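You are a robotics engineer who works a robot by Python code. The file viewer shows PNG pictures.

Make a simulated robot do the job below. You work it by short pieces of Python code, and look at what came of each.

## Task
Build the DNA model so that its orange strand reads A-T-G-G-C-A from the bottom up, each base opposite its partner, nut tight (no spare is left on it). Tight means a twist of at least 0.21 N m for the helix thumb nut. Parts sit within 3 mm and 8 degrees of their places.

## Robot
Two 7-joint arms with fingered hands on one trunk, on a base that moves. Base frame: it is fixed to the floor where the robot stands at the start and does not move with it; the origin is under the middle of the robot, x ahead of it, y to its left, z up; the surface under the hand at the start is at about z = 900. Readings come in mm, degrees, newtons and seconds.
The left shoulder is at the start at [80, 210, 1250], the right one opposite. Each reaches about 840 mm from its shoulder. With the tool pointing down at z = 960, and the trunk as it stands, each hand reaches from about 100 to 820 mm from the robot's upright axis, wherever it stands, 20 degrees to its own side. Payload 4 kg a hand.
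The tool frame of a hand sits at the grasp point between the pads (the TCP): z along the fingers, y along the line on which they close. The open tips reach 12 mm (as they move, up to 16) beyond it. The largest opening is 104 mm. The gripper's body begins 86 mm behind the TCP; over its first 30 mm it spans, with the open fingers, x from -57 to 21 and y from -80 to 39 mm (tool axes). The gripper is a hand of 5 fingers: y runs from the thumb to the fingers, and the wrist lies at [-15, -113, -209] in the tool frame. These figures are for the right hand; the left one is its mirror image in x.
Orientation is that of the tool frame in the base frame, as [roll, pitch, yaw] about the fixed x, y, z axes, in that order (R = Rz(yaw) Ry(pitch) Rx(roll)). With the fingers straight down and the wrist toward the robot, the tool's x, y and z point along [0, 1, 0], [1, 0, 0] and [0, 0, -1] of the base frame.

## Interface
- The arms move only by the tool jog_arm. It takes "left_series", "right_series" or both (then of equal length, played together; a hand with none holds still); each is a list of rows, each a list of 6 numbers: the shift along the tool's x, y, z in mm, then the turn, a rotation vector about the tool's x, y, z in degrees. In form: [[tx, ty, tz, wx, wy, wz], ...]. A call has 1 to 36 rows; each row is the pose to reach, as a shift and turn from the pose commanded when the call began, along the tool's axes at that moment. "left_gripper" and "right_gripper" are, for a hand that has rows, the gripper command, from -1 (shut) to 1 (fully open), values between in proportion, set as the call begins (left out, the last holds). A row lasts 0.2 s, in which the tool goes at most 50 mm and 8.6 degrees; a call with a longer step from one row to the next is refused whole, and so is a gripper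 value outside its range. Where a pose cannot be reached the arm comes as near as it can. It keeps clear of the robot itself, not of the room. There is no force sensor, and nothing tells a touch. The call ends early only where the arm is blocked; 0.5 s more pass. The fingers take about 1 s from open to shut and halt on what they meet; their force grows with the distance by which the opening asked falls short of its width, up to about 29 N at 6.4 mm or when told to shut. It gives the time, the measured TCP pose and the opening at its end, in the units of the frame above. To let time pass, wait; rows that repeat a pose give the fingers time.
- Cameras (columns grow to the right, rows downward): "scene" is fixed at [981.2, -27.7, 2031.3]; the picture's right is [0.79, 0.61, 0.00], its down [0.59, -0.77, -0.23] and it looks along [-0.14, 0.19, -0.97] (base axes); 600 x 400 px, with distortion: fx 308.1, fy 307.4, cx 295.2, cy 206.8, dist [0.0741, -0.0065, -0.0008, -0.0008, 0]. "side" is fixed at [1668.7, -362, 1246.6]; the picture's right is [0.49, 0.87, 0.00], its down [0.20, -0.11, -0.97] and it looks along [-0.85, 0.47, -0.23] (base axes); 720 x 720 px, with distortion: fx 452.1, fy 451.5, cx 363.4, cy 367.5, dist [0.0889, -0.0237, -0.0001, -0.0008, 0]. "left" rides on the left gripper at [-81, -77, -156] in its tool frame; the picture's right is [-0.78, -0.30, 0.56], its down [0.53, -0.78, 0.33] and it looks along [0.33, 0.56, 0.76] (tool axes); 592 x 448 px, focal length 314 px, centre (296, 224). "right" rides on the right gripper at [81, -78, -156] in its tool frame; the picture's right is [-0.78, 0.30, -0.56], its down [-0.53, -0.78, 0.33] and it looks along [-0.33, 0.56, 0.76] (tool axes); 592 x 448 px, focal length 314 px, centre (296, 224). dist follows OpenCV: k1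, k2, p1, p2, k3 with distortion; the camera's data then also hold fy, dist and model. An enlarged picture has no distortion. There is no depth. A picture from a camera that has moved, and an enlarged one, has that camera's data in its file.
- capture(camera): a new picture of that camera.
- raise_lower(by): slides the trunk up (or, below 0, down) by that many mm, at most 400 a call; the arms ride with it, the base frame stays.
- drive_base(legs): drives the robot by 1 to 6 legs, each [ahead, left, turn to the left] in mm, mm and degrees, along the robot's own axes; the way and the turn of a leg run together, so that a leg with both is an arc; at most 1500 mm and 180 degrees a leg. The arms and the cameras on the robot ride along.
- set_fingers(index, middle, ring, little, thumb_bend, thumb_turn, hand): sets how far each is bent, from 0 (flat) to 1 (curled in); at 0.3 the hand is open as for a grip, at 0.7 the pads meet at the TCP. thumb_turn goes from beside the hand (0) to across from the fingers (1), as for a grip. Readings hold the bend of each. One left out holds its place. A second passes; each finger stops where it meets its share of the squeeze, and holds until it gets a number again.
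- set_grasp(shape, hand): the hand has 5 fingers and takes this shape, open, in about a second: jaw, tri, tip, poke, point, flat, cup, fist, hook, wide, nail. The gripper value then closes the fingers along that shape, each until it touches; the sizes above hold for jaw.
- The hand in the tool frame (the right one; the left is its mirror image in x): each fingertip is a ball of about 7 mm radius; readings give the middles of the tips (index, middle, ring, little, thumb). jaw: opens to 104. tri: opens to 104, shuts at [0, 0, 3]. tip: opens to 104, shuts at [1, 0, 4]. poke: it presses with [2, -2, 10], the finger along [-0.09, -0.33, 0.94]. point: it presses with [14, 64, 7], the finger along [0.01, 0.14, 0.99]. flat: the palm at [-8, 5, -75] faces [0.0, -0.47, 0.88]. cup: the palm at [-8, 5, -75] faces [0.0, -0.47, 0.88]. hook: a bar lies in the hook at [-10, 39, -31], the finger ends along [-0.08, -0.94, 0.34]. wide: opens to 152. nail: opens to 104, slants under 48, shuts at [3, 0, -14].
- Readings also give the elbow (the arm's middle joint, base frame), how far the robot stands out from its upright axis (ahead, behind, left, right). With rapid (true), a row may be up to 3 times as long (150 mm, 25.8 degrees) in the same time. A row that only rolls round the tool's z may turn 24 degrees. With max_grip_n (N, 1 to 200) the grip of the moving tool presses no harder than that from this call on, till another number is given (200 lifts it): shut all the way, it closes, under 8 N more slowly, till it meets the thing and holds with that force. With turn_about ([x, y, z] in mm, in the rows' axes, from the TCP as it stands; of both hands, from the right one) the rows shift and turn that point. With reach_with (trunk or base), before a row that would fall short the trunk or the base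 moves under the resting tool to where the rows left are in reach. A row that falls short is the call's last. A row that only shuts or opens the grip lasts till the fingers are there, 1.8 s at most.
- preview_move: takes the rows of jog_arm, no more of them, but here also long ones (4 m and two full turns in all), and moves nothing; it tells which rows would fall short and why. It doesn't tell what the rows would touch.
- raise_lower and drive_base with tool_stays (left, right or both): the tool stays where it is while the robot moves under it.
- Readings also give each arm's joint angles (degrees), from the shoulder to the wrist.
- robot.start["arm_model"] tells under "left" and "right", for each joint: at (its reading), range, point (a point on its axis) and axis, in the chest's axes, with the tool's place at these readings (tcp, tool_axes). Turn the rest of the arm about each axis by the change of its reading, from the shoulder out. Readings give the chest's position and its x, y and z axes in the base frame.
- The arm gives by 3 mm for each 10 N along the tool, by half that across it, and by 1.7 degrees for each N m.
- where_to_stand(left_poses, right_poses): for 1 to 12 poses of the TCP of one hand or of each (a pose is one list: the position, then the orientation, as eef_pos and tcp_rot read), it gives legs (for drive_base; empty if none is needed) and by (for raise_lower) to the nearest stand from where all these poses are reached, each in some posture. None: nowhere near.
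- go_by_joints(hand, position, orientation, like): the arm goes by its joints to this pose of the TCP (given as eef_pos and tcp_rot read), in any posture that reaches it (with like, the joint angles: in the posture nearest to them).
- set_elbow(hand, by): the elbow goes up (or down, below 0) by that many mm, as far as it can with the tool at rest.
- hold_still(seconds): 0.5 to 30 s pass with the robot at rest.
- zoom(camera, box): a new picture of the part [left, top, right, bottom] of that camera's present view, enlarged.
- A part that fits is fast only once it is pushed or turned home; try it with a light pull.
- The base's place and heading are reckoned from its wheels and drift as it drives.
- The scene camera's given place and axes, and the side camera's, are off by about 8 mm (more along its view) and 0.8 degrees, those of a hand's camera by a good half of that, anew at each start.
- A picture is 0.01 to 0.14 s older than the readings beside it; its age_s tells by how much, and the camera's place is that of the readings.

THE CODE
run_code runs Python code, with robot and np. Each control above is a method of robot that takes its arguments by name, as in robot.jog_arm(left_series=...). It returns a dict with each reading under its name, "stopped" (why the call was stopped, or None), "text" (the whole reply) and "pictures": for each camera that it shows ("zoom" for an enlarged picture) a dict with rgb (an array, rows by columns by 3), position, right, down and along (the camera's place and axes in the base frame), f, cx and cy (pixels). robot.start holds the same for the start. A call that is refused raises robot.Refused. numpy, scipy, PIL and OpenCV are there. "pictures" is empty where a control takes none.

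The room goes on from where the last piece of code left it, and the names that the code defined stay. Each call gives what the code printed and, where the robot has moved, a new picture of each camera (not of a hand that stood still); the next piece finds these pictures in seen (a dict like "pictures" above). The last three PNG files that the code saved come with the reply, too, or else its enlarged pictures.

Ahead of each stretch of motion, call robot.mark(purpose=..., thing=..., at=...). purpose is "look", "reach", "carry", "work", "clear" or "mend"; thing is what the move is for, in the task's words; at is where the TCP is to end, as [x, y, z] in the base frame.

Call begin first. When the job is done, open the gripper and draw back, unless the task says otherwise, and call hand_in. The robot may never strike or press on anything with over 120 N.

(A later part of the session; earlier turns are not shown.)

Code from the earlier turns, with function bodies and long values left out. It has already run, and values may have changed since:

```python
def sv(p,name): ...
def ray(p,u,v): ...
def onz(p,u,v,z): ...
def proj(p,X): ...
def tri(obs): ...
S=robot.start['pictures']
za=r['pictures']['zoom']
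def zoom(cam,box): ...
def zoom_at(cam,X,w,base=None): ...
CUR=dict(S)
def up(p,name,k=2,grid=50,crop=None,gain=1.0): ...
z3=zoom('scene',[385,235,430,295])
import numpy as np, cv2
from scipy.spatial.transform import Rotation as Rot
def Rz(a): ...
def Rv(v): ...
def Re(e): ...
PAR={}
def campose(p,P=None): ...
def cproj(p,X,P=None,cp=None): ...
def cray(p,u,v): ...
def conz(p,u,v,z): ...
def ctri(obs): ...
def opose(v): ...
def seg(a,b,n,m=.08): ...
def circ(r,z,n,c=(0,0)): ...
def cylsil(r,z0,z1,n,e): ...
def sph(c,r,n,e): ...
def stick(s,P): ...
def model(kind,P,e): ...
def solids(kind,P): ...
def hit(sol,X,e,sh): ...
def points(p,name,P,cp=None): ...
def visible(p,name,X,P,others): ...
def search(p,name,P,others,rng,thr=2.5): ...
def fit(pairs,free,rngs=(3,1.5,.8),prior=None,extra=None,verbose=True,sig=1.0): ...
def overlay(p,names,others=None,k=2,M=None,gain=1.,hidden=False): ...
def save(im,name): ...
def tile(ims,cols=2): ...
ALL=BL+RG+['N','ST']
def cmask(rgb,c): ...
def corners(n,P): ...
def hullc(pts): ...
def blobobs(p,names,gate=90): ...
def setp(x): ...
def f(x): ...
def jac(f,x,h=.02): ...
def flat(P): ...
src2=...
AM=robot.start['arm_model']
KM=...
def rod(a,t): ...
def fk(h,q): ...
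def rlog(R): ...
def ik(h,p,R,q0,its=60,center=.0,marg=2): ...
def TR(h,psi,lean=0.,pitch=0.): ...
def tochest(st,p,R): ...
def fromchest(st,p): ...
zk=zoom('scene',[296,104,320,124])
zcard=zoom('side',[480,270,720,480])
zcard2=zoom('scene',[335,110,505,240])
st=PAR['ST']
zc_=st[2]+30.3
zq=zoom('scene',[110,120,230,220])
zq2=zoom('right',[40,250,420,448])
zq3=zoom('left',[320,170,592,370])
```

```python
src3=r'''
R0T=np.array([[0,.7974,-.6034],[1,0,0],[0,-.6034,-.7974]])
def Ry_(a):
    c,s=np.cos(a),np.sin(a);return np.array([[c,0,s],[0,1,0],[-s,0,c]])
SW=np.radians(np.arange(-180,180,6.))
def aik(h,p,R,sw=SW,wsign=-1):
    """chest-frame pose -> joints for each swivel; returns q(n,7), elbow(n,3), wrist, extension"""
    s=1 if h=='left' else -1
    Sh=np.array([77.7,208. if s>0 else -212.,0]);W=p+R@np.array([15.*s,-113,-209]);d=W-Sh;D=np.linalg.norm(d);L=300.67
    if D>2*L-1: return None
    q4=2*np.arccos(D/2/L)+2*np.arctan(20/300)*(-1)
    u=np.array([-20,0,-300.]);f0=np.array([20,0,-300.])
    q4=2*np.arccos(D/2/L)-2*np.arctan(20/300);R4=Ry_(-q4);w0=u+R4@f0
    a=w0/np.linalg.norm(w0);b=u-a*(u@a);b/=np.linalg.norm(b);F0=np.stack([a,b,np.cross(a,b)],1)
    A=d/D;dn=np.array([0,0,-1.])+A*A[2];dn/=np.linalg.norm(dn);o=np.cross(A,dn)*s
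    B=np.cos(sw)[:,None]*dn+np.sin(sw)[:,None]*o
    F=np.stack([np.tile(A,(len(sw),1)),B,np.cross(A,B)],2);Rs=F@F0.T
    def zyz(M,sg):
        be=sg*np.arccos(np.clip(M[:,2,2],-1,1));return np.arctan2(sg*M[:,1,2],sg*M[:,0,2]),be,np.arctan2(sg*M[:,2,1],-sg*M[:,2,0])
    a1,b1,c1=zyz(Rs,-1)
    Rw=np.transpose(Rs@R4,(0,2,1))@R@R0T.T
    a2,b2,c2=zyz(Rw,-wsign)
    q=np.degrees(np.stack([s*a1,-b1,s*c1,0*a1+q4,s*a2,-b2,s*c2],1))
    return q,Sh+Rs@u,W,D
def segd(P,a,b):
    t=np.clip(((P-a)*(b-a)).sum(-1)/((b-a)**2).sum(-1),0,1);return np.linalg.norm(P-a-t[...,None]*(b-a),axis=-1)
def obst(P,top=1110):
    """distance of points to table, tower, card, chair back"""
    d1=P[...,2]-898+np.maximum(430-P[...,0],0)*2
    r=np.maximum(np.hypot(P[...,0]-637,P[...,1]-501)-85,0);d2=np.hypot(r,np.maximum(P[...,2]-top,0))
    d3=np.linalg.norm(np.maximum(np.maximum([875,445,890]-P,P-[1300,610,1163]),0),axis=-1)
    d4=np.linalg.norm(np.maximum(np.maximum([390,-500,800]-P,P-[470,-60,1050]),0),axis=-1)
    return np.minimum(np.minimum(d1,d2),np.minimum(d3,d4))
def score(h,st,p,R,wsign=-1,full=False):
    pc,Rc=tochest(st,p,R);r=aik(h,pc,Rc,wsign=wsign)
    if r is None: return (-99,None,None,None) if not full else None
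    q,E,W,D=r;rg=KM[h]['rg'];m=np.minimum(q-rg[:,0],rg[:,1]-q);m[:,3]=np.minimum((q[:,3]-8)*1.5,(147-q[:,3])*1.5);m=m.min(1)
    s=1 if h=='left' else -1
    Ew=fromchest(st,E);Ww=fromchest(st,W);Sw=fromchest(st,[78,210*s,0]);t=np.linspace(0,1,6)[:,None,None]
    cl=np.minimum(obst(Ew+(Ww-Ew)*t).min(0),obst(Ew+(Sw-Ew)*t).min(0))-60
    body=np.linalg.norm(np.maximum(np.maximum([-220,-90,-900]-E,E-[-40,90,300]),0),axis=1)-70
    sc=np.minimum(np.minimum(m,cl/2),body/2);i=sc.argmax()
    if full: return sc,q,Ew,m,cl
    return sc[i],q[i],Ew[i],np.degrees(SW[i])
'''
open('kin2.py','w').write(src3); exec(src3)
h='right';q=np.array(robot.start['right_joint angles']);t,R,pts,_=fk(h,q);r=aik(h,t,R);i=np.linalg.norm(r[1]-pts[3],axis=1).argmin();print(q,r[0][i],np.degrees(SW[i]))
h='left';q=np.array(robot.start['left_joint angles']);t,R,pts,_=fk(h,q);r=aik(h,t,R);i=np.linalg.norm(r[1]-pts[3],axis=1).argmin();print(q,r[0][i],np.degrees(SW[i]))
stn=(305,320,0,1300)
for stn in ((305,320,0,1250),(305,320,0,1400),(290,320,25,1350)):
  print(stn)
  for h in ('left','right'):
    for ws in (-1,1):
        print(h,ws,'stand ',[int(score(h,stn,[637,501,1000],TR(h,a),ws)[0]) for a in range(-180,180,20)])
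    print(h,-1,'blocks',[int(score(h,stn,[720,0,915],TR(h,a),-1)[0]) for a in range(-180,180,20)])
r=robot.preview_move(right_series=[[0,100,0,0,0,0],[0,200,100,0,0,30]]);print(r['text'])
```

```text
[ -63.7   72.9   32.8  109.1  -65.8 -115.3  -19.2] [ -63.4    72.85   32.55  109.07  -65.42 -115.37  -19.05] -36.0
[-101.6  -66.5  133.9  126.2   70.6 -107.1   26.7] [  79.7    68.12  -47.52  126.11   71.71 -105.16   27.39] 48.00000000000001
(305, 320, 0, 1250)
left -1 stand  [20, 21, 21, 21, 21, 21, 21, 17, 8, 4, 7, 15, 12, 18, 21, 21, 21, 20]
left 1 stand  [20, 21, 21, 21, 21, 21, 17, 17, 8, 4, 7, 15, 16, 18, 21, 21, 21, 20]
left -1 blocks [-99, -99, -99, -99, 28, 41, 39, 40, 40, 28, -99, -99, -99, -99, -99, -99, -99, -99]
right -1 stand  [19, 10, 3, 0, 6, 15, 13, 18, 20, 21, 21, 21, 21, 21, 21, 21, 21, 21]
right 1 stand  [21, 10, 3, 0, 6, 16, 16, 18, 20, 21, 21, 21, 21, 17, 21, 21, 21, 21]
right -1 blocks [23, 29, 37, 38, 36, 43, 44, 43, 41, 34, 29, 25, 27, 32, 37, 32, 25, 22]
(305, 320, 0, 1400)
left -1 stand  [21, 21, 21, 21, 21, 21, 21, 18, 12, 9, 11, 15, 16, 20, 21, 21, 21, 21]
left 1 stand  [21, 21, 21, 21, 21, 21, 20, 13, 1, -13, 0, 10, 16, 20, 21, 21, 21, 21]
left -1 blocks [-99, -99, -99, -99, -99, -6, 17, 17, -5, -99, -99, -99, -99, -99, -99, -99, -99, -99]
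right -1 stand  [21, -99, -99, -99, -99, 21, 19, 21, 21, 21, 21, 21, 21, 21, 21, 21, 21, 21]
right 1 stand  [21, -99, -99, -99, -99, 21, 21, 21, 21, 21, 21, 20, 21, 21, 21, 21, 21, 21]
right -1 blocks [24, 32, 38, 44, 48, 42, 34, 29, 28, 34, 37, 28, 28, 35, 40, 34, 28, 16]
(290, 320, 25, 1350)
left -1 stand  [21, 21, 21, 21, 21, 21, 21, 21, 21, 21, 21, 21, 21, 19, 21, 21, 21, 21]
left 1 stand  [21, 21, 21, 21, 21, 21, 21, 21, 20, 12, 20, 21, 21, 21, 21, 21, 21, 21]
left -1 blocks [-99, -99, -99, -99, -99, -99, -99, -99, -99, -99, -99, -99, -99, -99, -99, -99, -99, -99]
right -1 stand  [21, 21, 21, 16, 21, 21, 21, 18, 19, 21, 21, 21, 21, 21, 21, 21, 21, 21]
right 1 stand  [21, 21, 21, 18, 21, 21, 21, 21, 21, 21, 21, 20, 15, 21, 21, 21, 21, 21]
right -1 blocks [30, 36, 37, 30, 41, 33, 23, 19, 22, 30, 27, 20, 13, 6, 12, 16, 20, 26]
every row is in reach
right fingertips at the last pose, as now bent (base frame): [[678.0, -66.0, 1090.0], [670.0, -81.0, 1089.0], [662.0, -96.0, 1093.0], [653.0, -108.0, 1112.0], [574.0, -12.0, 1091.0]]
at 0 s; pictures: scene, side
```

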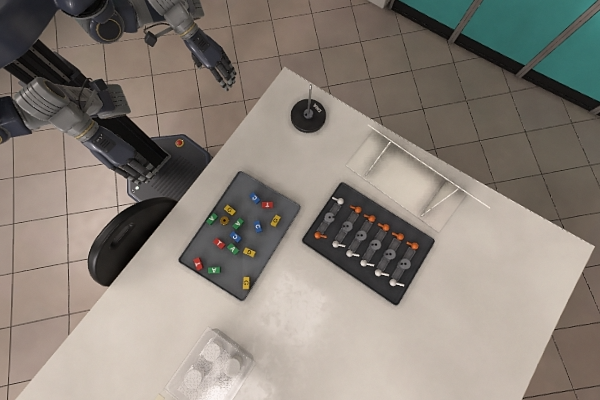

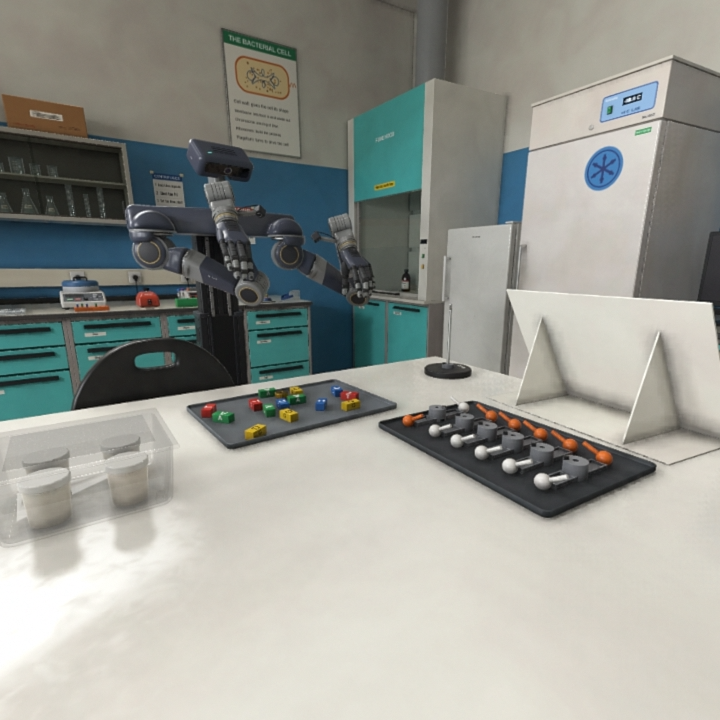

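```python
print({k:v for k,v in r.items() if k not in('pictures','text')})
def show(h,stn,p,yaws,lean=0):
    for a in yaws:
        r=score(h,stn,p,TR(h,a,lean),-1,True)
        if r is None: print('  ',a,'out');continue
        sc,q,E,m,cl=r;ok=(m>5)&(cl>20);i=np.where(cl>20,m,-99).argmax()
        print('  ',a,'m',int(m[i]),'q',q[i].round().astype(int),'sw',int(np.degrees(SW[i])),'elb',E[i].round().astype(int),'ok sw',(np.degrees(SW[ok]).min().round(),np.degrees(SW[ok]).max().round(),ok.sum()*6) if ok.any() else None)
for stn in ((290,320,30,1380),(295,320,60,1400)):
    print(stn,'stand');show('right',stn,[637,501,980],range(-120,270,30))
    print(stn,'blocks');show('right',stn,[720,-40,915],range(-150,210,45))
for stn in ((290,320,30,1200),(295,320,60,1200),(310,320,75,1200)):
    for n in ('R4','R5','R6'):
        print(stn,n,[ (a,int(aik('right',*tochest(stn,PAR[n][:3]+[0,0,30],TR('right',a,25)))[3])) for a in range(-110,40,20) if aik('right',*tochest(stn,PAR[n][:3]+[0,0,30],TR('right',a,25)))])
```

```text
{'stopped': None, 'every row is in reach': '', 'right fingertips at the last pose, as now bent (base frame)': [[678.0, -66.0, 1090.0], [670.0, -81.0, 1089.0], [662.0, -96.0, 1093.0], [653.0, -108.0, 1112.0], [574.0, -12.0, 1091.0]]}
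(290, 320, 30, 1380) stand
   -120 m 19 q [  -8   78 -115   53  115  -95 -152] sw 108 elb [ 709  341 1328] ok sw (np.float64(-138.0), np.float64(138.0), np.int64(126))
   -90 m 27 q [ -68   79  116   58 -122  -87  136] sw -108 elb [ 403  466 1331] ok sw (np.float64(-138.0), np.float64(-60.0), np.int64(84))
   -60 m 27 q [ -79   80  118   70 -129  -71  114] sw -108 elb [ 348  450 1338] ok sw (np.float64(-132.0), np.float64(-48.0), np.int64(90))
   -30 m 19 q [ -87   84  125   83 -136  -46   93] sw -114 elb [ 312  434 1362] ok sw (np.float64(-126.0), np.float64(132.0), np.int64(156))
   0 m 25 q [  -1   78 -121   96   47  -90  142] sw 102 elb [ 726  311 1327] ok sw (np.float64(-126.0), np.float64(132.0), np.int64(144))
   30 m 35 q [-42   2   0 106 -24 -79  40] sw 0 elb [ 460  165 1080] ok sw (np.float64(-126.0), np.float64(126.0), np.int64(174))
   60 m 46 q [  53   24 -101  108    9  -68   25] sw 29 elb [ 571  107 1108] ok sw (np.float64(-126.0), np.float64(126.0), np.int64(198))
   90 m 51 q [ 51  34 -95 103  41 -61 -11] sw 42 elb [ 613   95 1132] ok sw (np.float64(-132.0), np.float64(132.0), np.int64(270))
   120 m 53 q [ 41  49 -94  92  74 -60 -45] sw 59 elb [ 683  111 1185] ok sw (np.float64(-132.0), np.float64(126.0), np.int64(192))
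   150 m 48 q [ 29  63 -98  78 102 -65 -78] sw 78 elb [ 732  162 1246] ok sw (np.float64(-132.0), np.float64(126.0), np.int64(162))
   180 m 39 q [  14   74 -108   65  120  -75 -108] sw 96 elb [ 747  237 1302] ok sw (np.float64(-132.0), np.float64(132.0), np.int64(108))
   210 m 29 q [   1   79 -116   56  125  -86 -132] sw 108 elb [ 730  305 1330] ok sw (np.float64(54.0), np.float64(138.0), np.int64(90))
   240 m 19 q [  -8   78 -115   53  115  -95 -152] sw 108 elb [ 709  341 1328] ok sw (np.float64(-138.0), np.float64(138.0), np.int64(126))
(290, 320, 30, 1380) blocks
   -150 m 41 q [  8  56 104  74 -99 -73 101] sw -78 elb [ 690  288 1218] ok sw (np.float64(-132.0), np.float64(78.0), np.int64(138))
   -105 m 46 q [-20  31 100  92 -63 -67  63] sw -42 elb [ 547  308 1124] ok sw (np.float64(-120.0), np.float64(120.0), np.int64(150))
   -60 m 24 q [-25  36 123 103 -22 -47 -13] sw -48 elb [ 555  335 1143] ok sw (np.float64(-114.0), np.float64(-18.0), np.int64(102))
   -15 m 32 q [ -6  27 115 100  11 -74 -72] sw -36 elb [ 569  273 1116] ok sw (np.float64(-114.0), np.float64(-12.0), np.int64(108))
   30 m 25 q [  43   67  121   84  -43  -90 -147] sw -96 elb [ 739  129 1270] ok sw (np.float64(-126.0), np.float64(0.0), np.int64(132))
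   75 m 8 q [  44   57  100   66  -52 -105 -164] sw -78 elb [ 714  132 1220] ok sw (np.float64(-84.0), np.float64(12.0), np.int64(30))
   120 m 11 q [  95   78 -134   54  135  -76 -146] sw 126 elb [ 574 -100 1331] ok sw (np.float64(48.0), np.float64(132.0), np.int64(42))
   165 m 30 q [  31   69  116   58 -112  -84  139] sw -102 elb [ 747  187 1281] ok sw (np.float64(-132.0), np.float64(114.0), np.int64(132))
(295, 320, 60, 1400) stand
   -120 m 28 q [  39   75 -119   84  105  -86 -137] sw 102 elb [ 797  370 1333] ok sw (np.float64(-132.0), np.float64(132.0), np.int64(138))
   -90 m 30 q [ -59   72  116   87 -105  -82  123] sw -96 elb [ 364  525 1314] ok sw (np.float64(-132.0), np.float64(132.0), np.int64(138))
   -60 m 31 q [-75  64 113  94 -99 -76 102] sw -84 elb [ 311  460 1274] ok sw (np.float64(-132.0), np.float64(132.0), np.int64(132))
   -30 m 22 q [ -83   71  125  104 -102  -49   80] sw -96 elb [ 278  442 1315] ok sw (np.float64(-126.0), np.float64(-54.0), np.int64(78))
   0 m 14 q [  37   67 -131  114   33 -101  156] sw 90 elb [ 783  375 1295] ok sw (np.float64(-114.0), np.float64(102.0), np.int64(84))
   30 m 9 q [  71   53 -138  121   -3  -89  107] sw 66 elb [ 758  222 1230] ok sw (np.float64(-96.0), np.float64(96.0), np.int64(84))
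   60 m 5 q [  91   57 -142  123   -4  -58   71] sw 72 elb [ 733  136 1248] ok sw (np.float64(-78.0), np.float64(78.0), np.int64(36))
   90 m 14 q [ -69   48  133  119    3  -90 -102] sw -59 elb [ 359  452 1210] ok sw (np.float64(-108.0), np.float64(108.0), np.int64(120))
   120 m 18 q [  88   67 -127  110   77  -35  -39] sw 90 elb [ 757  134 1295] ok sw (np.float64(-114.0), np.float64(120.0), np.int64(120))
   150 m 27 q [  78   68 -119  100  100  -52  -77] sw 90 elb [ 780  178 1295] ok sw (np.float64(-84.0), np.float64(126.0), np.int64(102))
   180 m 37 q [  69   60 -108   91   97  -78  -98] sw 78 elb [ 774  224 1255] ok sw (np.float64(54.0), np.float64(132.0), np.int64(84))
   210 m 31 q [  53   68 -112   85  103  -83 -118] sw 90 elb [ 798  298 1295] ok sw (np.float64(-132.0), np.float64(132.0), np.int64(132))
   240 m 28 q [  39   75 -119   84  105  -86 -137] sw 102 elb [ 797  370 1333] ok sw (np.float64(-132.0), np.float64(132.0), np.int64(138))
(295, 320, 60, 1400) blocks
   -150 m 48 q [ 58  52  99  68 -95 -65  91] sw -72 elb [ 753  310 1216] ok sw (np.float64(-126.0), np.float64(0.0), np.int64(132))
   -105 m 51 q [ 35  18  85  87 -46 -63  52] sw -24 elb [ 590  336 1113] ok sw (np.float64(-120.0), np.float64(-6.0), np.int64(96))
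   -60 m 39 q [ 25  13 108  93  -3 -53 -16] sw -18 elb [ 567  339 1109] ok sw (np.float64(-120.0), np.float64(-6.0), np.int64(96))
   -15 m 33 q [ 73  26  87  83  11 -81 -86] sw -36 elb [ 651  272 1131] ok sw (np.float64(-126.0), np.float64(-12.0), np.int64(120))
   30 m 12 q [  95   49   90   63  -26  -99 -136] sw -66 elb [ 715  168 1204] ok sw (np.float64(-102.0), np.float64(-36.0), np.int64(72))
   75 m 4 q [ 103   58   91   41  -58 -102 -165] sw -78 elb [ 718  124 1240] ok sw None
   120 m 5 q [ 98  62  99  32 -90 -98 167] sw -90 elb [ 739  132 1262] ok sw (np.float64(-96.0), np.float64(-84.0), np.int64(18))
   165 m 26 q [  80   59   98   46 -102  -87  131] sw -84 elb [ 768  210 1250] ok sw (np.float64(-132.0), np.float64(-18.0), np.int64(120))
(290, 320, 30, 1200) R4 [(-70, 561), (-50, 536), (-30, 532), (-10, 551), (10, 589)]
(290, 320, 30, 1200) R5 [(-50, 594), (-30, 590)]
(290, 320, 30, 1200) R6 []
(295, 320, 60, 1200) R4 [(-110, 576), (-90, 528), (-70, 493), (-50, 476), (-30, 484), (-10, 513), (10, 557)]
(295, 320, 60, 1200) R5 [(-90, 587), (-70, 551), (-50, 534), (-30, 541), (-10, 568)]
(295, 320, 60, 1200) R6 [(-50, 592), (-30, 598)]
(310, 320, 75, 1200) R4 [(-110, 552), (-90, 507), (-70, 476), (-50, 466), (-30, 480), (-10, 514), (10, 561)]
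(310, 320, 75, 1200) R5 [(-90, 565), (-70, 533), (-50, 523), (-30, 535), (-10, 567)]
(310, 320, 75, 1200) R6 [(-70, 591), (-50, 580), (-30, 590)]
at 0 s; pictures: none, as the robot has not moved
```

```python
src4=r'''
from scipy.spatial.transform import Slerp
RD=dict(robot.start)
LOG=[]
def upd(r):
    global RD
    if 'right_eef_pos' in r or 'left_eef_pos' in r: RD={**RD,**{k:v for k,v in r.items() if k!='pictures'}}
    for k,p in r.get('pictures',{}).items():
        if k in CUR: p['cam']=k; CUR[k]=p
    if r.get('stopped'): print('STOPPED:',r['stopped'])
    return r
def pose(h): return np.array(RD[h+'_eef_pos'],float),Re(RD[h+'_tcp_rot'])
def eul(R): return Rot.from_matrix(R).as_euler('xyz',degrees=True)
def torows(p0,R0,poses): return [[float(x) for x in (*(R0.T@(p-p0)),*np.degrees(Rot.from_matrix(R0.T@R).as_rotvec()))] for p,R in poses]
def path(way,v=45.,w=8.,blend=25.,ease=True,nmin=1):
    """way: list of (p,R[,speed]); returns row poses along a blended, eased path"""
    P=[];Q=[];T=[0.]
    for i in range(len(way)-1):
        a,b=way[i],way[i+1];vv=b[2] if len(b)>2 else v
        rv=Rot.from_matrix(a[1].T@b[1]).as_rotvec();d=np.linalg.norm(np.array(b[0])-a[0]);dur=max(d/vv,np.degrees(np.linalg.norm(rv))/w,1e-3)
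        n=max(2,int(dur*20))
        for s in np.arange(n)/n:
            P.append(np.array(a[0])*(1-s)+np.array(b[0])*s);Q.append(Rot.from_matrix(a[1]@Rot.from_rotvec(rv*s).as_matrix()).as_quat());T.append(T[-1]+dur/n)
    P.append(np.array(way[-1][0],float));Q.append(Rot.from_matrix(way[-1][1]).as_quat());P=np.array(P);Q=np.array(Q);T=np.array(T)
    for i in range(1,len(Q)):
        if Q[i]@Q[i-1]<0: Q[i]*=-1
    b=(1.6 if ease and T[-1]>2.5 else 0.);n=max(nmin,int(np.ceil(T[-1]+b-1e-6)));out=[]
    for k in range(1,n+1):
        ts=np.clip(k*(T[-1]+b)/n-np.linspace(0,b,17),0,T[-1])
        p=np.array([np.interp(ts,T,P[:,j]).mean() for j in range(3)]);q=np.array([np.interp(ts,T,Q[:,j]).mean() for j in range(4)])
        out.append((p,Rot.from_quat(q).as_matrix()))
    return out
def stat(h):
    p,R=pose(h);y=R[:,1]
    print(h,'t',RD['t'],'tcp',p,'psi %.1f'%np.degrees(np.arctan2(y[1],y[0])),'w',RD[h+'_width'],'q',np.round(RD[h+'_joint angles']).astype(int),'elb',np.round(RD[h+'_elbow']).astype(int),'chest',RD['chest position'])
def go(h,way,grip=None,hold=0,quiet=False,pre=0,**kw):
    jk={k:kw.pop(k) for k in ('max_grip_n','reach_with') if k in kw}
    p0,R0=pose(h);ps=[(p0,R0)]*pre+path([(p0,R0)]+list(way),**kw);ps+=[ps[-1]]*hold
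    rows=torows(p0,R0,ps)
    if len(rows)>36: raise Exception('rows %d'%len(rows))
    a={h+'_series':rows,**jk}
    if grip is not None: a[h+'_gripper']=float(grip)
    r=upd(robot.jog_arm(**a))
    if not quiet:
        stat(h);p,R=pose(h);print('   rows',len(rows),'err',p-way[-1][0],np.degrees(rlog(R@way[-1][1].T)))
    return r
def prev(h,way,stn=None):
    p0,R0=pose(h)
    if stn is not None:
        c=RD['chest position'];now=(c[0],c[1],RD['robot x, y, heading'][2],c[2]);w=[]
        for x in way:
            p,R=tochest(stn,x[0],x[1]);w.append((fromchest(now,p),Rz(now[2])@R))
        way=w
    return robot.preview_move(**{h+'_series':torows(p0,R0,way)})['text']
def mark(purpose,thing,at): robot.mark(purpose=purpose,thing=thing,at=[float(round(x,1)) for x in at])
'''
open('mot.py','w').write(src4); exec(src4)
print('cab corner',ctri([(zq3,368,202),(zq2,85,181)]))
V=lambda *a: np.array(a,float)
for stn in ((292,300,30,1300),(292,300,20,1300),(292,300,30,1350)):
    print(stn)
    way=[(V(699,-4,1050),TR('right',-2)),(V(699,-4,915),TR('right',-2)),(V(1019,270,980),TR('right',3)),(V(1019,270,918),TR('right',3)),(V(680,-199,980),TR('right',-118)),(V(680,-199,915),TR('right',-118)),(V(1137,278,960),TR('right',3)),(V(1137,278,918),TR('right',3)),
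     (V(1019,230,921),TR('right',-10,25)),(V(800,350,1150),TR('right',40,25)),(V(637,501,1140),TR('right',65,25)),(V(637,501,946),TR('right',65,25)),(V(637,501,1140),TR('right',65,25)),(V(637,501,1140),TR('right',150,25)),(V(637,501,1000),TR('right',150,25))]
    print(prev('right',way,stn))
```

```text
cab corner (array([625.92, 128.97, -49.56]), [2.68, 2.68])
(292, 300, 30, 1300)
right hand would fall short: row 1, 2, 3, 14, 15 (row 1: the arm would meet the robot's body; short by 289.0 mm and 17.0 degrees; another posture of the arm reaches the last pose; with reach_with the robot looks for a place from which the rows are in reach)
right fingertips at the last pose, as now bent (base frame): [[366.0, 50.0, 950.0], [379.0, 58.0, 942.0], [393.0, 67.0, 939.0], [413.0, 76.0, 950.0], [430.0, -49.0, 949.0]]
(292, 300, 20, 1300)
right hand would fall short: row 7, 8 (row 7: joint 4 at its end (1 is at the shoulder); short by 16.0 mm and 3.0 degrees; another posture of the arm reaches the last pose; with reach_with the robot looks for a place from which the rows are in reach)
right fingertips at the last pose, as now bent (base frame): [[352.0, 112.0, 950.0], [363.0, 123.0, 942.0], [376.0, 134.0, 939.0], [394.0, 146.0, 950.0], [432.0, 27.0, 949.0]]
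(292, 300, 30, 1350)
right hand would fall short: row 1, 2, 3, 8 (row 1: the arm would meet the robot's body; short by 317.0 mm and 18.0 degrees; another posture of the arm reaches the last pose; with reach_with the robot looks for a place from which the rows are in reach)
right fingertips at the last pose, as now bent (base frame): [[366.0, 50.0, 900.0], [379.0, 58.0, 892.0], [394.0, 67.0, 889.0], [413.0, 76.0, 900.0], [430.0, -49.0, 899.0]]
at 0 s; pictures: scene, side
```

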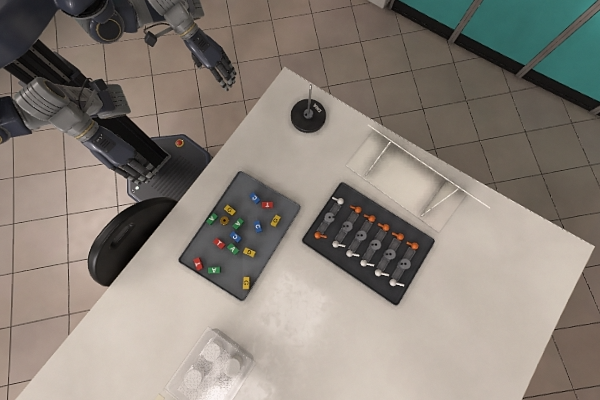

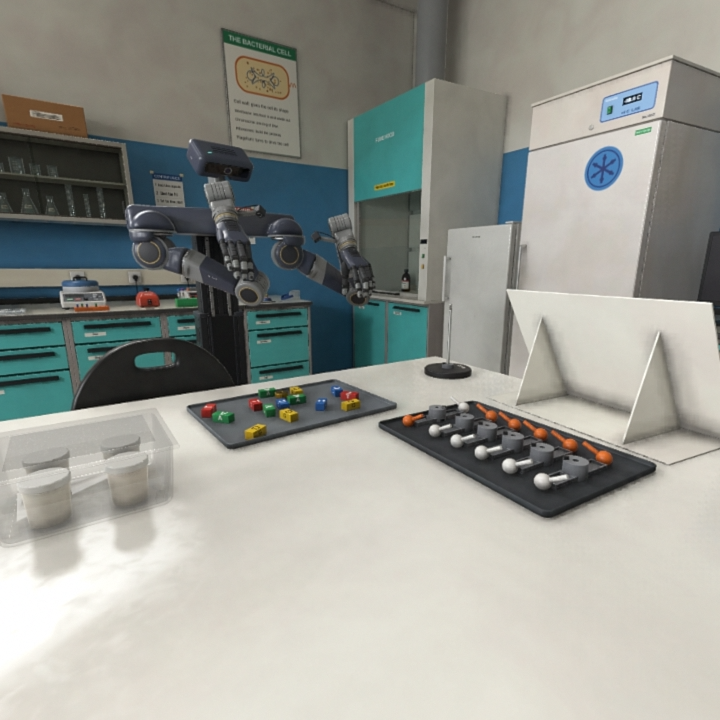

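```python
def leg(a,b):
    th=b[2]-a[2];d=Rz(a[2]+th/2).T@np.array([b[0]-a[0],b[1]-a[1],0.]);k=1 if abs(th)<1e-6 else np.sin(np.radians(th/2))/np.radians(th/2)
    return [float(d[0]/k),float(d[1]/k),float(th)]
a=RD['robot x, y, heading'];b=(110,270,28);c=(283,290,28)
legs=[leg(a,b),leg(b,c)];print(legs)
mark('reach','the bases and rungs of the DNA model',[678,454,1262])
upd(robot.raise_lower(by=70))
r=upd(robot.drive_base(legs=legs));print(r['text'])
```

```text
[[176.64009872131743, 236.16145921772815, 27.9], [162.13936482031218, -63.55962850478058, 0.0]]
t: 5.1
left_eef_pos: [480.5, 740.7, 1200.8]
left_tcp_rot: [-179.8, 0.1, 117.1]
left_width: 103.5
left_shape: jaw
left_bend: [0.3, 0.3, 0.3, 0.3, 0.3, 0.97]
left_fingertips: [[-5.5, 58.1, 2.9], [11.0, 58.8, 2.8], [27.2, 60.5, -0.1], [42.9, 56.6, -18.9], [0.3, -59.3, 1.0]]
left_joint angles: [-101.8, -66.6, 134.0, 126.1, 70.7, -107.2, 26.7]
left_elbow: [181.1, 764.7, 1189.3]
right_eef_pos: [689.7, 444.4, 1261.5]
right_tcp_rot: [-179.8, 0.1, 117.1]
right_width: 103.4
right_shape: jaw
right_bend: [0.3, 0.3, 0.3, 0.3, 0.3, 0.97]
right_fingertips: [[6.7, 57.5, 3.5], [-10.4, 59.3, 3.2], [-28.1, 58.8, -0.2], [-43.2, 56.8, -19.1], [-0.2, -59.3, 2.4]]
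right_joint angles: [-63.6, 72.8, 32.7, 109.0, -65.7, -115.4, -19.1]
right_elbow: [442.2, 417.5, 1212.4]
trunk travel left (down, up): [-695.0, 145.0]
robot x, y, heading: [291.3, 285.8, 27.2]
stands out: [505.0, 270.0, 552.0, 295.0]
chest position: [292.3, 289.5, 1320.1]
chest axes: [[0.89, 0.456, -0.0034], [-0.456, 0.89, -0.0011], [0.0025, 0.0026, 1.0]]
at 5 s; pictures: scene, right, left, side
```

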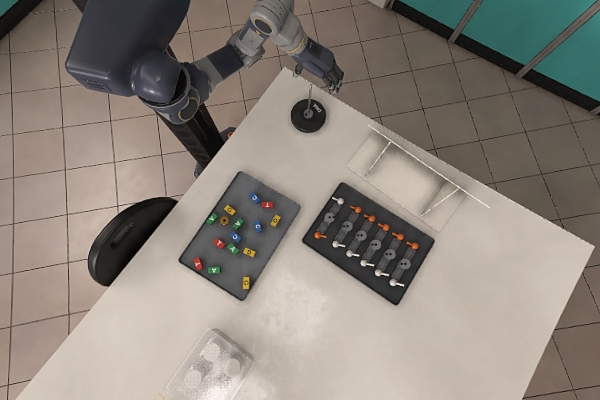

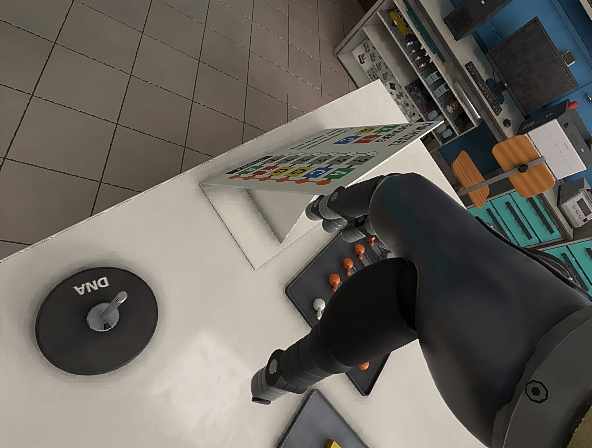

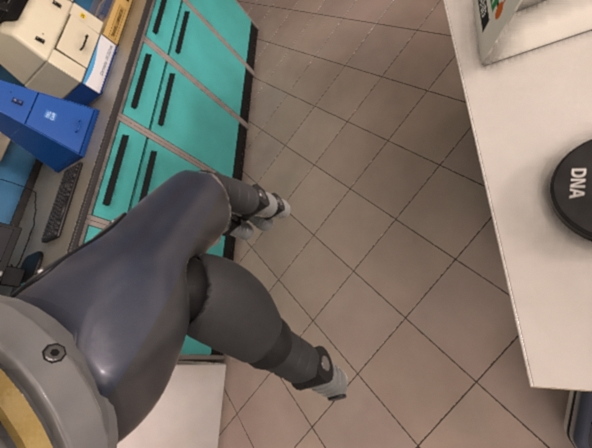

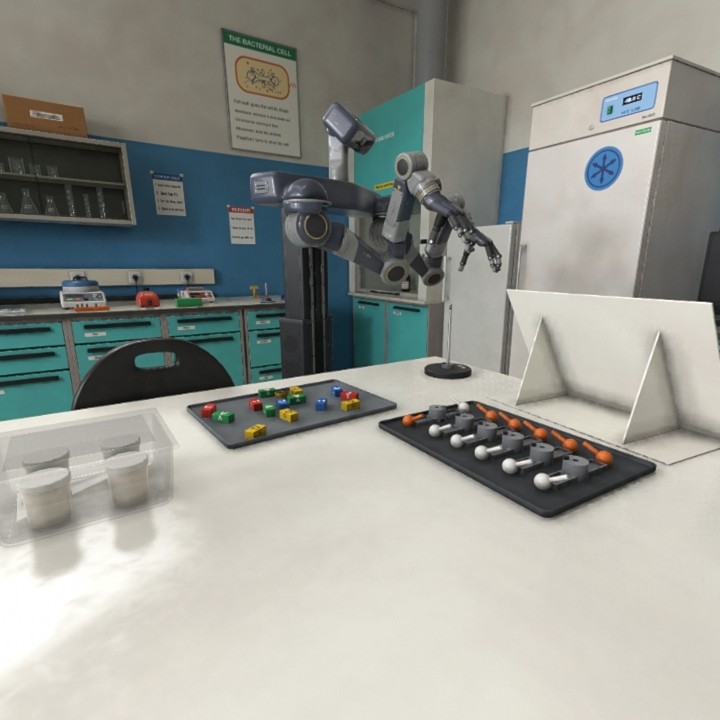

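```python
STN='s1';PAR['s1']=np.zeros(3)
NSH=[0]
def tag(p,shot=None):
    if p['cam'] in('left','right'):
        p['station']=STN;p['shot']='sh_%s_%.1f'%(p['cam'],RD['t']);PAR.setdefault(p['shot'],np.zeros(6))
    return p
def zoom(cam,box):
    p=robot.zoom(camera=cam,box=[int(round(b)) for b in box])['pictures']['zoom']; p['cam']=cam; return tag(p)
def zoom_at(cam,X,w):
    b=tag(CUR[cam]);b.pop('_R',None);u,v=cproj(b,np.array(X,float))[0]; H,W=b['rgb'].shape[:2]; h=w*H/W
    l=min(max(u-w/2,0),W-w); t=min(max(v-h/2,0),H-h)
    return zoom(cam,[l,t,l+w,t+h])
A=V(877,468.3,1161);B=V(1295.6,461.3,1162);C=V(880.3,608,900);Wd,Ht=1260,900
gx,gy=np.meshgrid(np.linspace(1.04,-.04,Wd),np.linspace(-.05,1.05,Ht));G=A+gx[...,None]*(B-A)+gy[...,None]*(C-A)
out=np.zeros((Ht,Wd,3),np.uint8)
for bx in ([195,130,295,206],[265,122,365,198],[345,105,445,181]):
    p=zoom('right',bx);uv=cproj(p,G.reshape(-1,3)).reshape(Ht,Wd,2).astype(np.float32)
    w=cv2.remap(p['rgb'],uv[...,0],uv[...,1],cv2.INTER_CUBIC);m=(uv[...,0]>2)&(uv[...,0]<589)&(uv[...,1]>2)&(uv[...,1]<445);out[m]=w[m]
save(out,'a1.png')
P1=[zoom_at('right',[637,501,930],150),zoom_at('right',[950,260,915],120),zoom_at('left',[637,501,915],170)]
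save(tile([overlay(p,ALL,k=1) for p in P1],3),'a2.png')
```

```text
at 5 s; pictures: a1.png, a2.png
```

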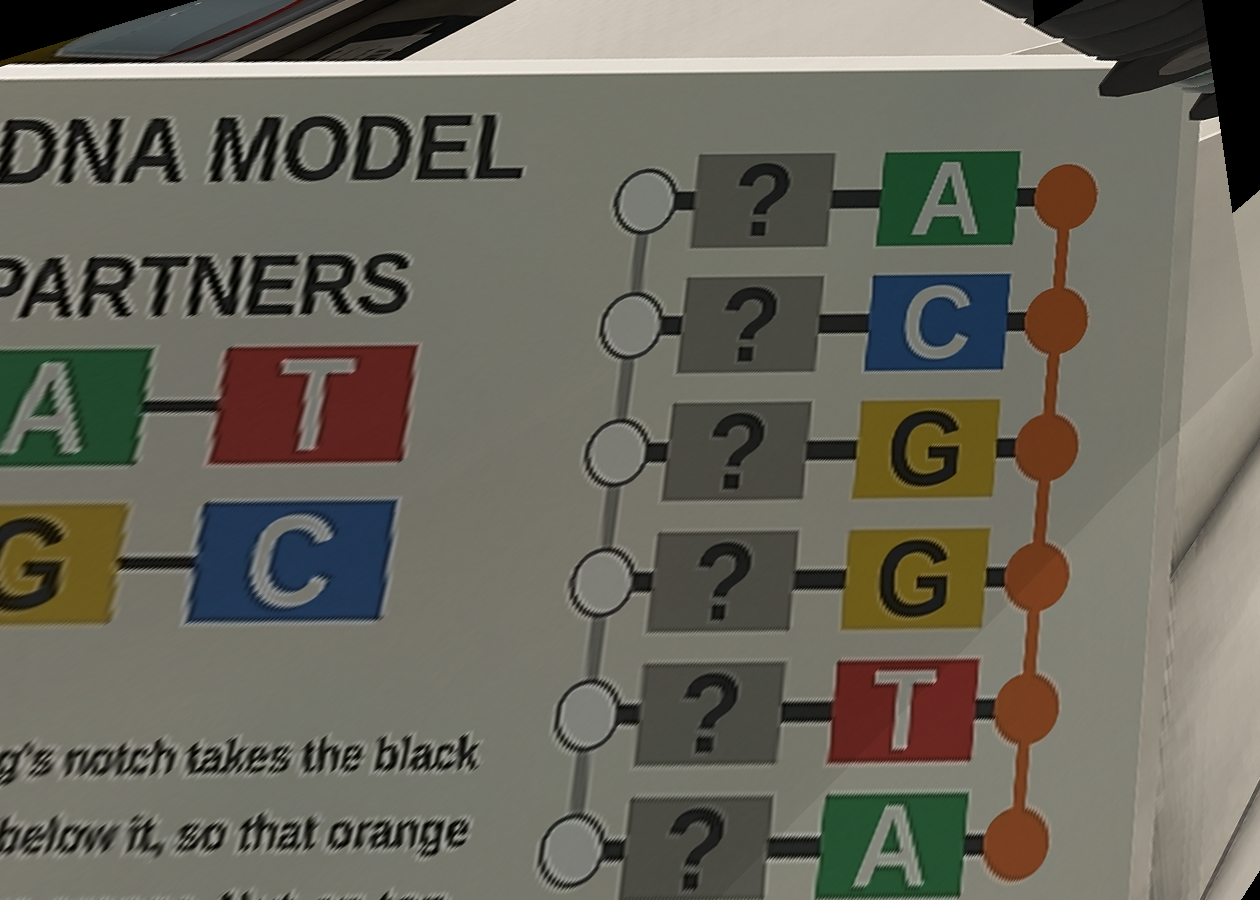

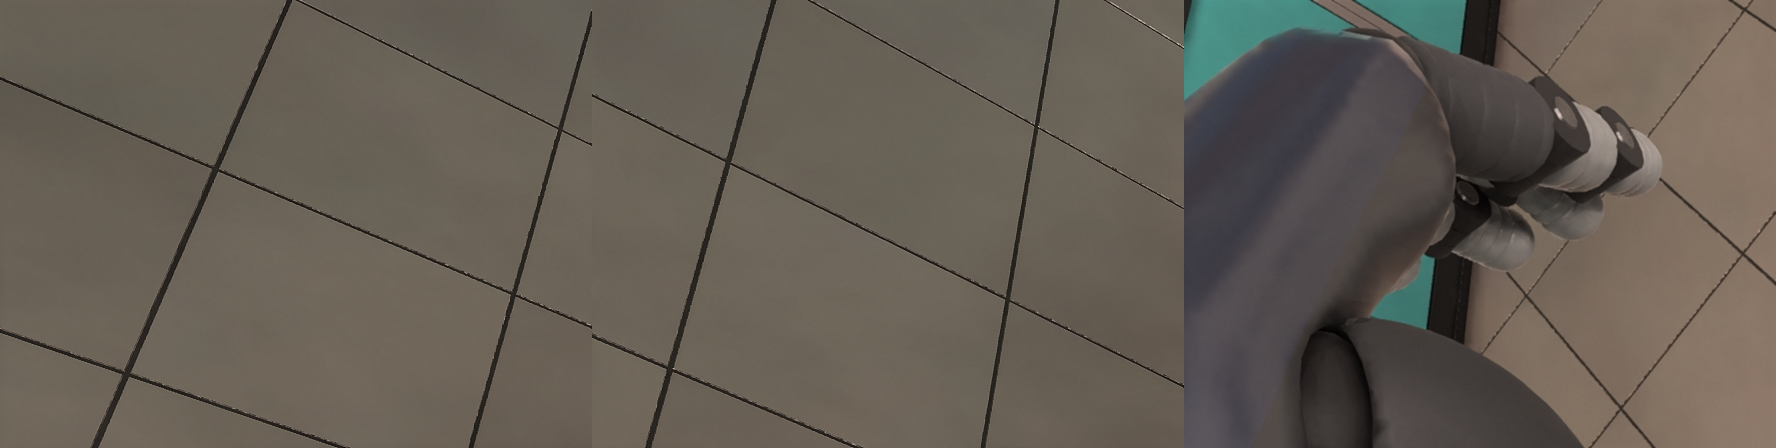

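```python
def cap(cam):
    p=robot.capture(camera=cam)['pictures'][cam];p['cam']=cam;CUR[cam]=p;return tag(p)
gx,gy=np.meshgrid(np.linspace(1.25,.3,Wd),np.linspace(.7,1.25,450));G=A+gx[...,None]*(B-A)+gy[...,None]*(C-A)
out=np.zeros((450,Wd,3),np.uint8)
for bx in ([195,130,295,206],[265,112,365,188]):
    p=zoom('right',bx);uv=cproj(p,G.reshape(-1,3)).reshape(450,Wd,2).astype(np.float32)
    w=cv2.remap(p['rgb'],uv[...,0],uv[...,1],cv2.INTER_CUBIC);m=(uv[...,0]>2)&(uv[...,0]<589)&(uv[...,1]>2)&(uv[...,1]<445);out[m]=w[m]
save(out,'a1.png')
cap('right');cap('left')
P1=[zoom_at('right',[637,501,930],170),zoom_at('right',[950,260,915],120),zoom_at('left',[637,501,915],170)]
save(tile([overlay(p,ALL,k=1) for p in P1],3),'a2.png')
```

```text
at 5 s; pictures: a1.png, a2.png
```

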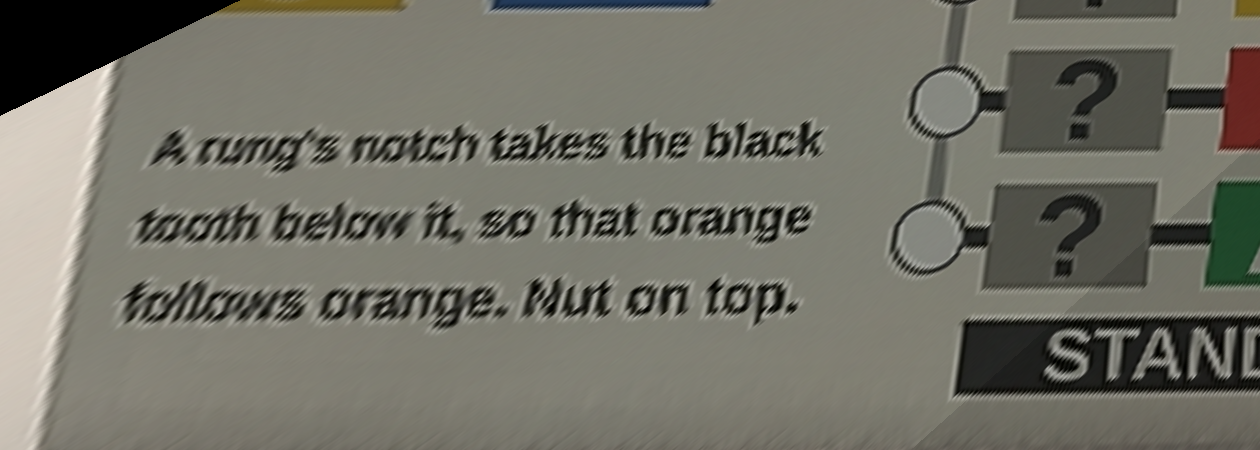

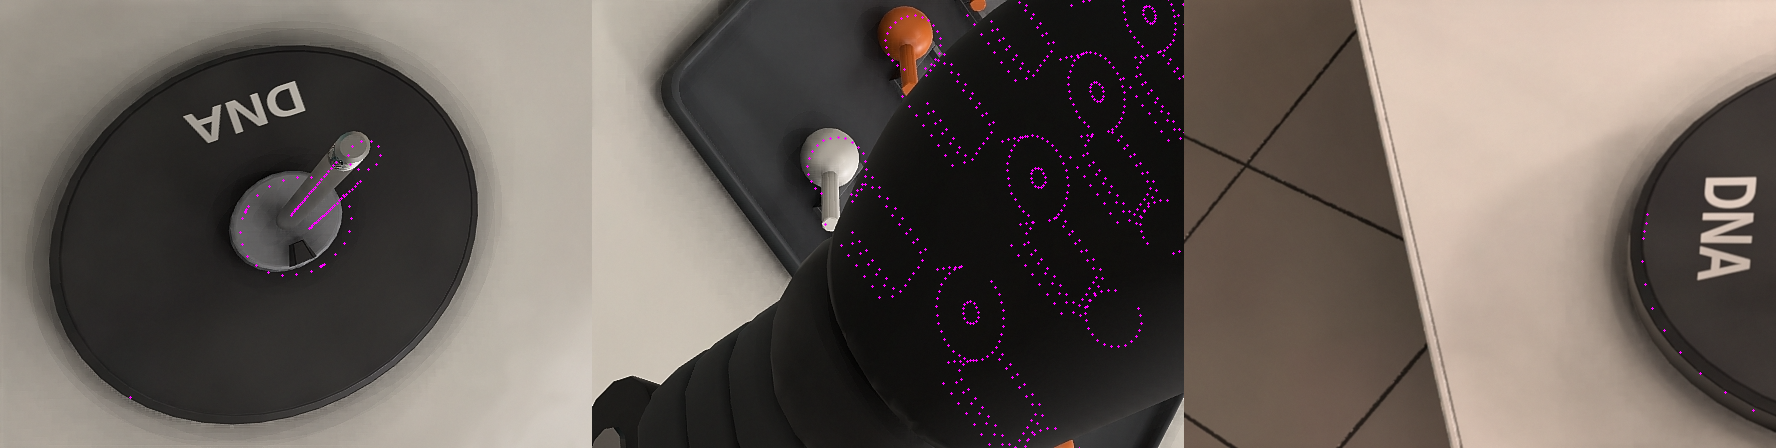

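```python
PAR['key']=np.array([9.,17.3,12.,5.])
_model0=model
def keyedges(P,z):
    r0,r1,a,h=P['key'];c=[Rz(126+s*a)@np.array([r,0,z+h]) for r,s in ((r0,-1),(r1,-1),(r1,1),(r0,1))]
    return [seg(c[i],c[(i+1)%4],4,.2) for i in range(4)]
def model(kind,P,e):
    X,T=_model0(kind,P,e)
    if kind=='stand':
        R,H,cr,ch,r,top,tl=P['stand'];E=keyedges(P,H+ch)+[circ(R,H-3.2,48)]
        X=np.concatenate([X]+[a for a,b in E]);T=np.concatenate([T]+[b for a,b in E])
    return X,T
_solids0=solids
def solids(kind,P):
    o=_solids0(kind,P)
    if kind=='stand':
        R,H,cr,ch,r,top,tl=P['stand'];o[0]=('cyl',R,0,H-3.2);o.append(('cyl',R-3.2,0,H))
    return o
PAR['ST'][3]=258-126
def station():
    c=RD['chest position'];s=PAR[STN];p=Rz(s[2])@np.array([c[0],c[1],0])+[s[0],s[1],0];return (p[0],p[1],RD['robot x, y, heading'][2]+s[2],c[2])
def pose(h):
    s=PAR[STN];Z=Rz(s[2]);return Z@np.array(RD[h+'_eef_pos'],float)+[s[0],s[1],0],Z@Re(RD[h+'_tcp_rot'])
def toodo(p,R):
    s=PAR[STN];Z=Rz(s[2]);return [float(x) for x in Z.T@(np.array(p)-[s[0],s[1],0])],[float(x) for x in eul(Z.T@R)]
stn=station();print(stn)
def table(h,stn,items,sws=(-30,0,18,36,54,72,90)):
    for nm,p,R in items:
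        r=score(h,stn,p,R,-1,True);print(nm)
        if r is None: print('   out');continue
        sc,q,E,m,cl=r
        for s in sws:
            i=np.abs(np.degrees(SW)-s).argmin();print('    sw',s,'m',int(m[i]),'cl',int(cl[i]),q[i].round().astype(int),E[i].round().astype(int))
table('right',stn,[('A4 hover',V(740,-181,1050),TR('right',-50)),('A4',V(740,-181,915),TR('right',-50)),('T3',V(680,-199,915),TR('right',-118)),('A2',V(699,-4,915),TR('right',-2)),('C1',V(685,108,915),TR('right',-101)),
 ('R2',V(1017,271,918),TR('right',3)),('top78',V(637,501,1135),TR('right',78,25)),('low78',V(637,501,946),TR('right',78,25)),('top150',V(637,501,1135),TR('right',150,25))],sws=(0,30,60,90))
```

```text
(np.float64(292.3), np.float64(289.5), np.float64(27.2), 1320.1)
A4 hover
    sw 0 m 18 cl 60 [ 78  25   0 109   0 -96   0] [ 526   54 1039]
    sw 30 m -13 cl -24 [121  37 -55 109  20 -92  24] [ 431  -32 1072]
    sw 60 m -25 cl 55 [133  59 -81 109  36 -80  45] [ 371 -105 1164]
    sw 90 m -25 cl 167 [133  84 -99 109  48 -64  64] [ 360 -146 1290]
A4
    sw 0 m 29 cl 57 [ 78   9   0  97   0 -69  -1] [ 477  114 1021]
    sw 30 m -30 cl -6 [138  26 -78  97  11 -67  23] [ 396   26 1048]
    sw 60 m -31 cl 11 [139  48 -99  97  21 -61  47] [ 358  -66 1121]
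    sw 90 m -23 cl 73 [ 131   69 -115   97   27  -51   72] [ 373 -135 1222]
T3
    sw 0 m 20 cl 68 [ 68  16   0  89 -36 -94  70] [ 506   95 1026]
    sw 30 m -8 cl -6 [ 116   28  -66   89  -12 -103   90] [ 443    1 1052]
    sw 60 m -15 cl 14 [ 122   49  -93   89   15 -102  111] [ 419  -88 1124]
    sw 90 m -9 cl 94 [ 117   70 -112   89   39  -93  130] [ 441 -147 1222]
A2
    sw 0 m -33 cl 71 [-103   13  180  117   27  -78  -47] [ 401  204 1033]
    sw 30 m -66 cl 42 [-173   27 -128  117   36  -65  -25] [ 315   99 1058]
    sw 60 m -54 cl 27 [ 162   48 -124  117   38  -49    0] [ 285  -16 1127]
    sw 90 m -36 cl 53 [ 144   68 -130  117   30  -34   32] [ 318 -111 1222]
C1
    sw 0 m -65 cl 70 [-173    3  180  109  -37 -121  105] [ 426  125 1021]
    sw 30 m -14 cl 14 [  94   24 -105  109   -3 -130  134] [ 490   12 1048]
    sw 60 m -8 cl 68 [  81   47 -112  109   33 -123  163] [ 577  -56 1122]
    sw 90 m -6 cl 140 [  68   69 -123  109   58 -106 -178] [ 663  -61 1222]
R2
    sw 0 m 54 cl 111 [ 13  37   0  60  -8 -61  13] [ 619  177 1069]
    sw 30 m 54 cl 131 [ 35  43 -43  60  10 -61  30] [ 648   98 1090]
    sw 60 m 59 cl 134 [ 45  56 -76  60  27 -56  46] [ 686   45 1146]
    sw 90 m 45 cl 134 [  45   70 -102   60   44  -47   62] [ 723   31 1224]
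top78
    sw 0 m 3 cl 72 [ -15   39    0  102   42 -112    0] [ 585  252 1073]
    sw 30 m 21 cl 124 [ 17  47 -43 102  65 -93  14] [ 668  161 1106]
    sw 60 m 44 cl 158 [ 32  67 -70 102  83 -71  20] [ 729   95 1196]
    sw 90 m 34 cl 158 [ 36  90 -90 102 102 -48  19] [ 752   71 1319]
low78
    sw 0 m 29 cl 9 [-15  16   0  90  39 -85 -23] [ 505  179 1026]
    sw 30 m 45 cl 9 [ 33  29 -66  90  57 -70  -8] [ 592  105 1053]
    sw 60 m 54 cl 9 [ 39  49 -93  90  73 -50   2] [ 678   71 1125]
    sw 90 m 35 cl 9 [  34   70 -111   90   91  -29    6] [ 739   85 1225]
top150
    sw 0 m -20 cl 34 [ -23   62    0   55   50 -136  -59] [ 622  334 1163]
    sw 30 m -8 cl 78 [  -9   66  -33   55   82 -123  -52] [ 682  285 1184]
    sw 60 m 5 cl 110 [   1   76  -63   55  108 -109  -54] [ 726  248 1241]
    sw 90 m 17 cl 118 [  4  90 -90  55 133 -98 -61] [ 742  235 1319]
at 5 s; pictures: none, as the robot has not moved
```

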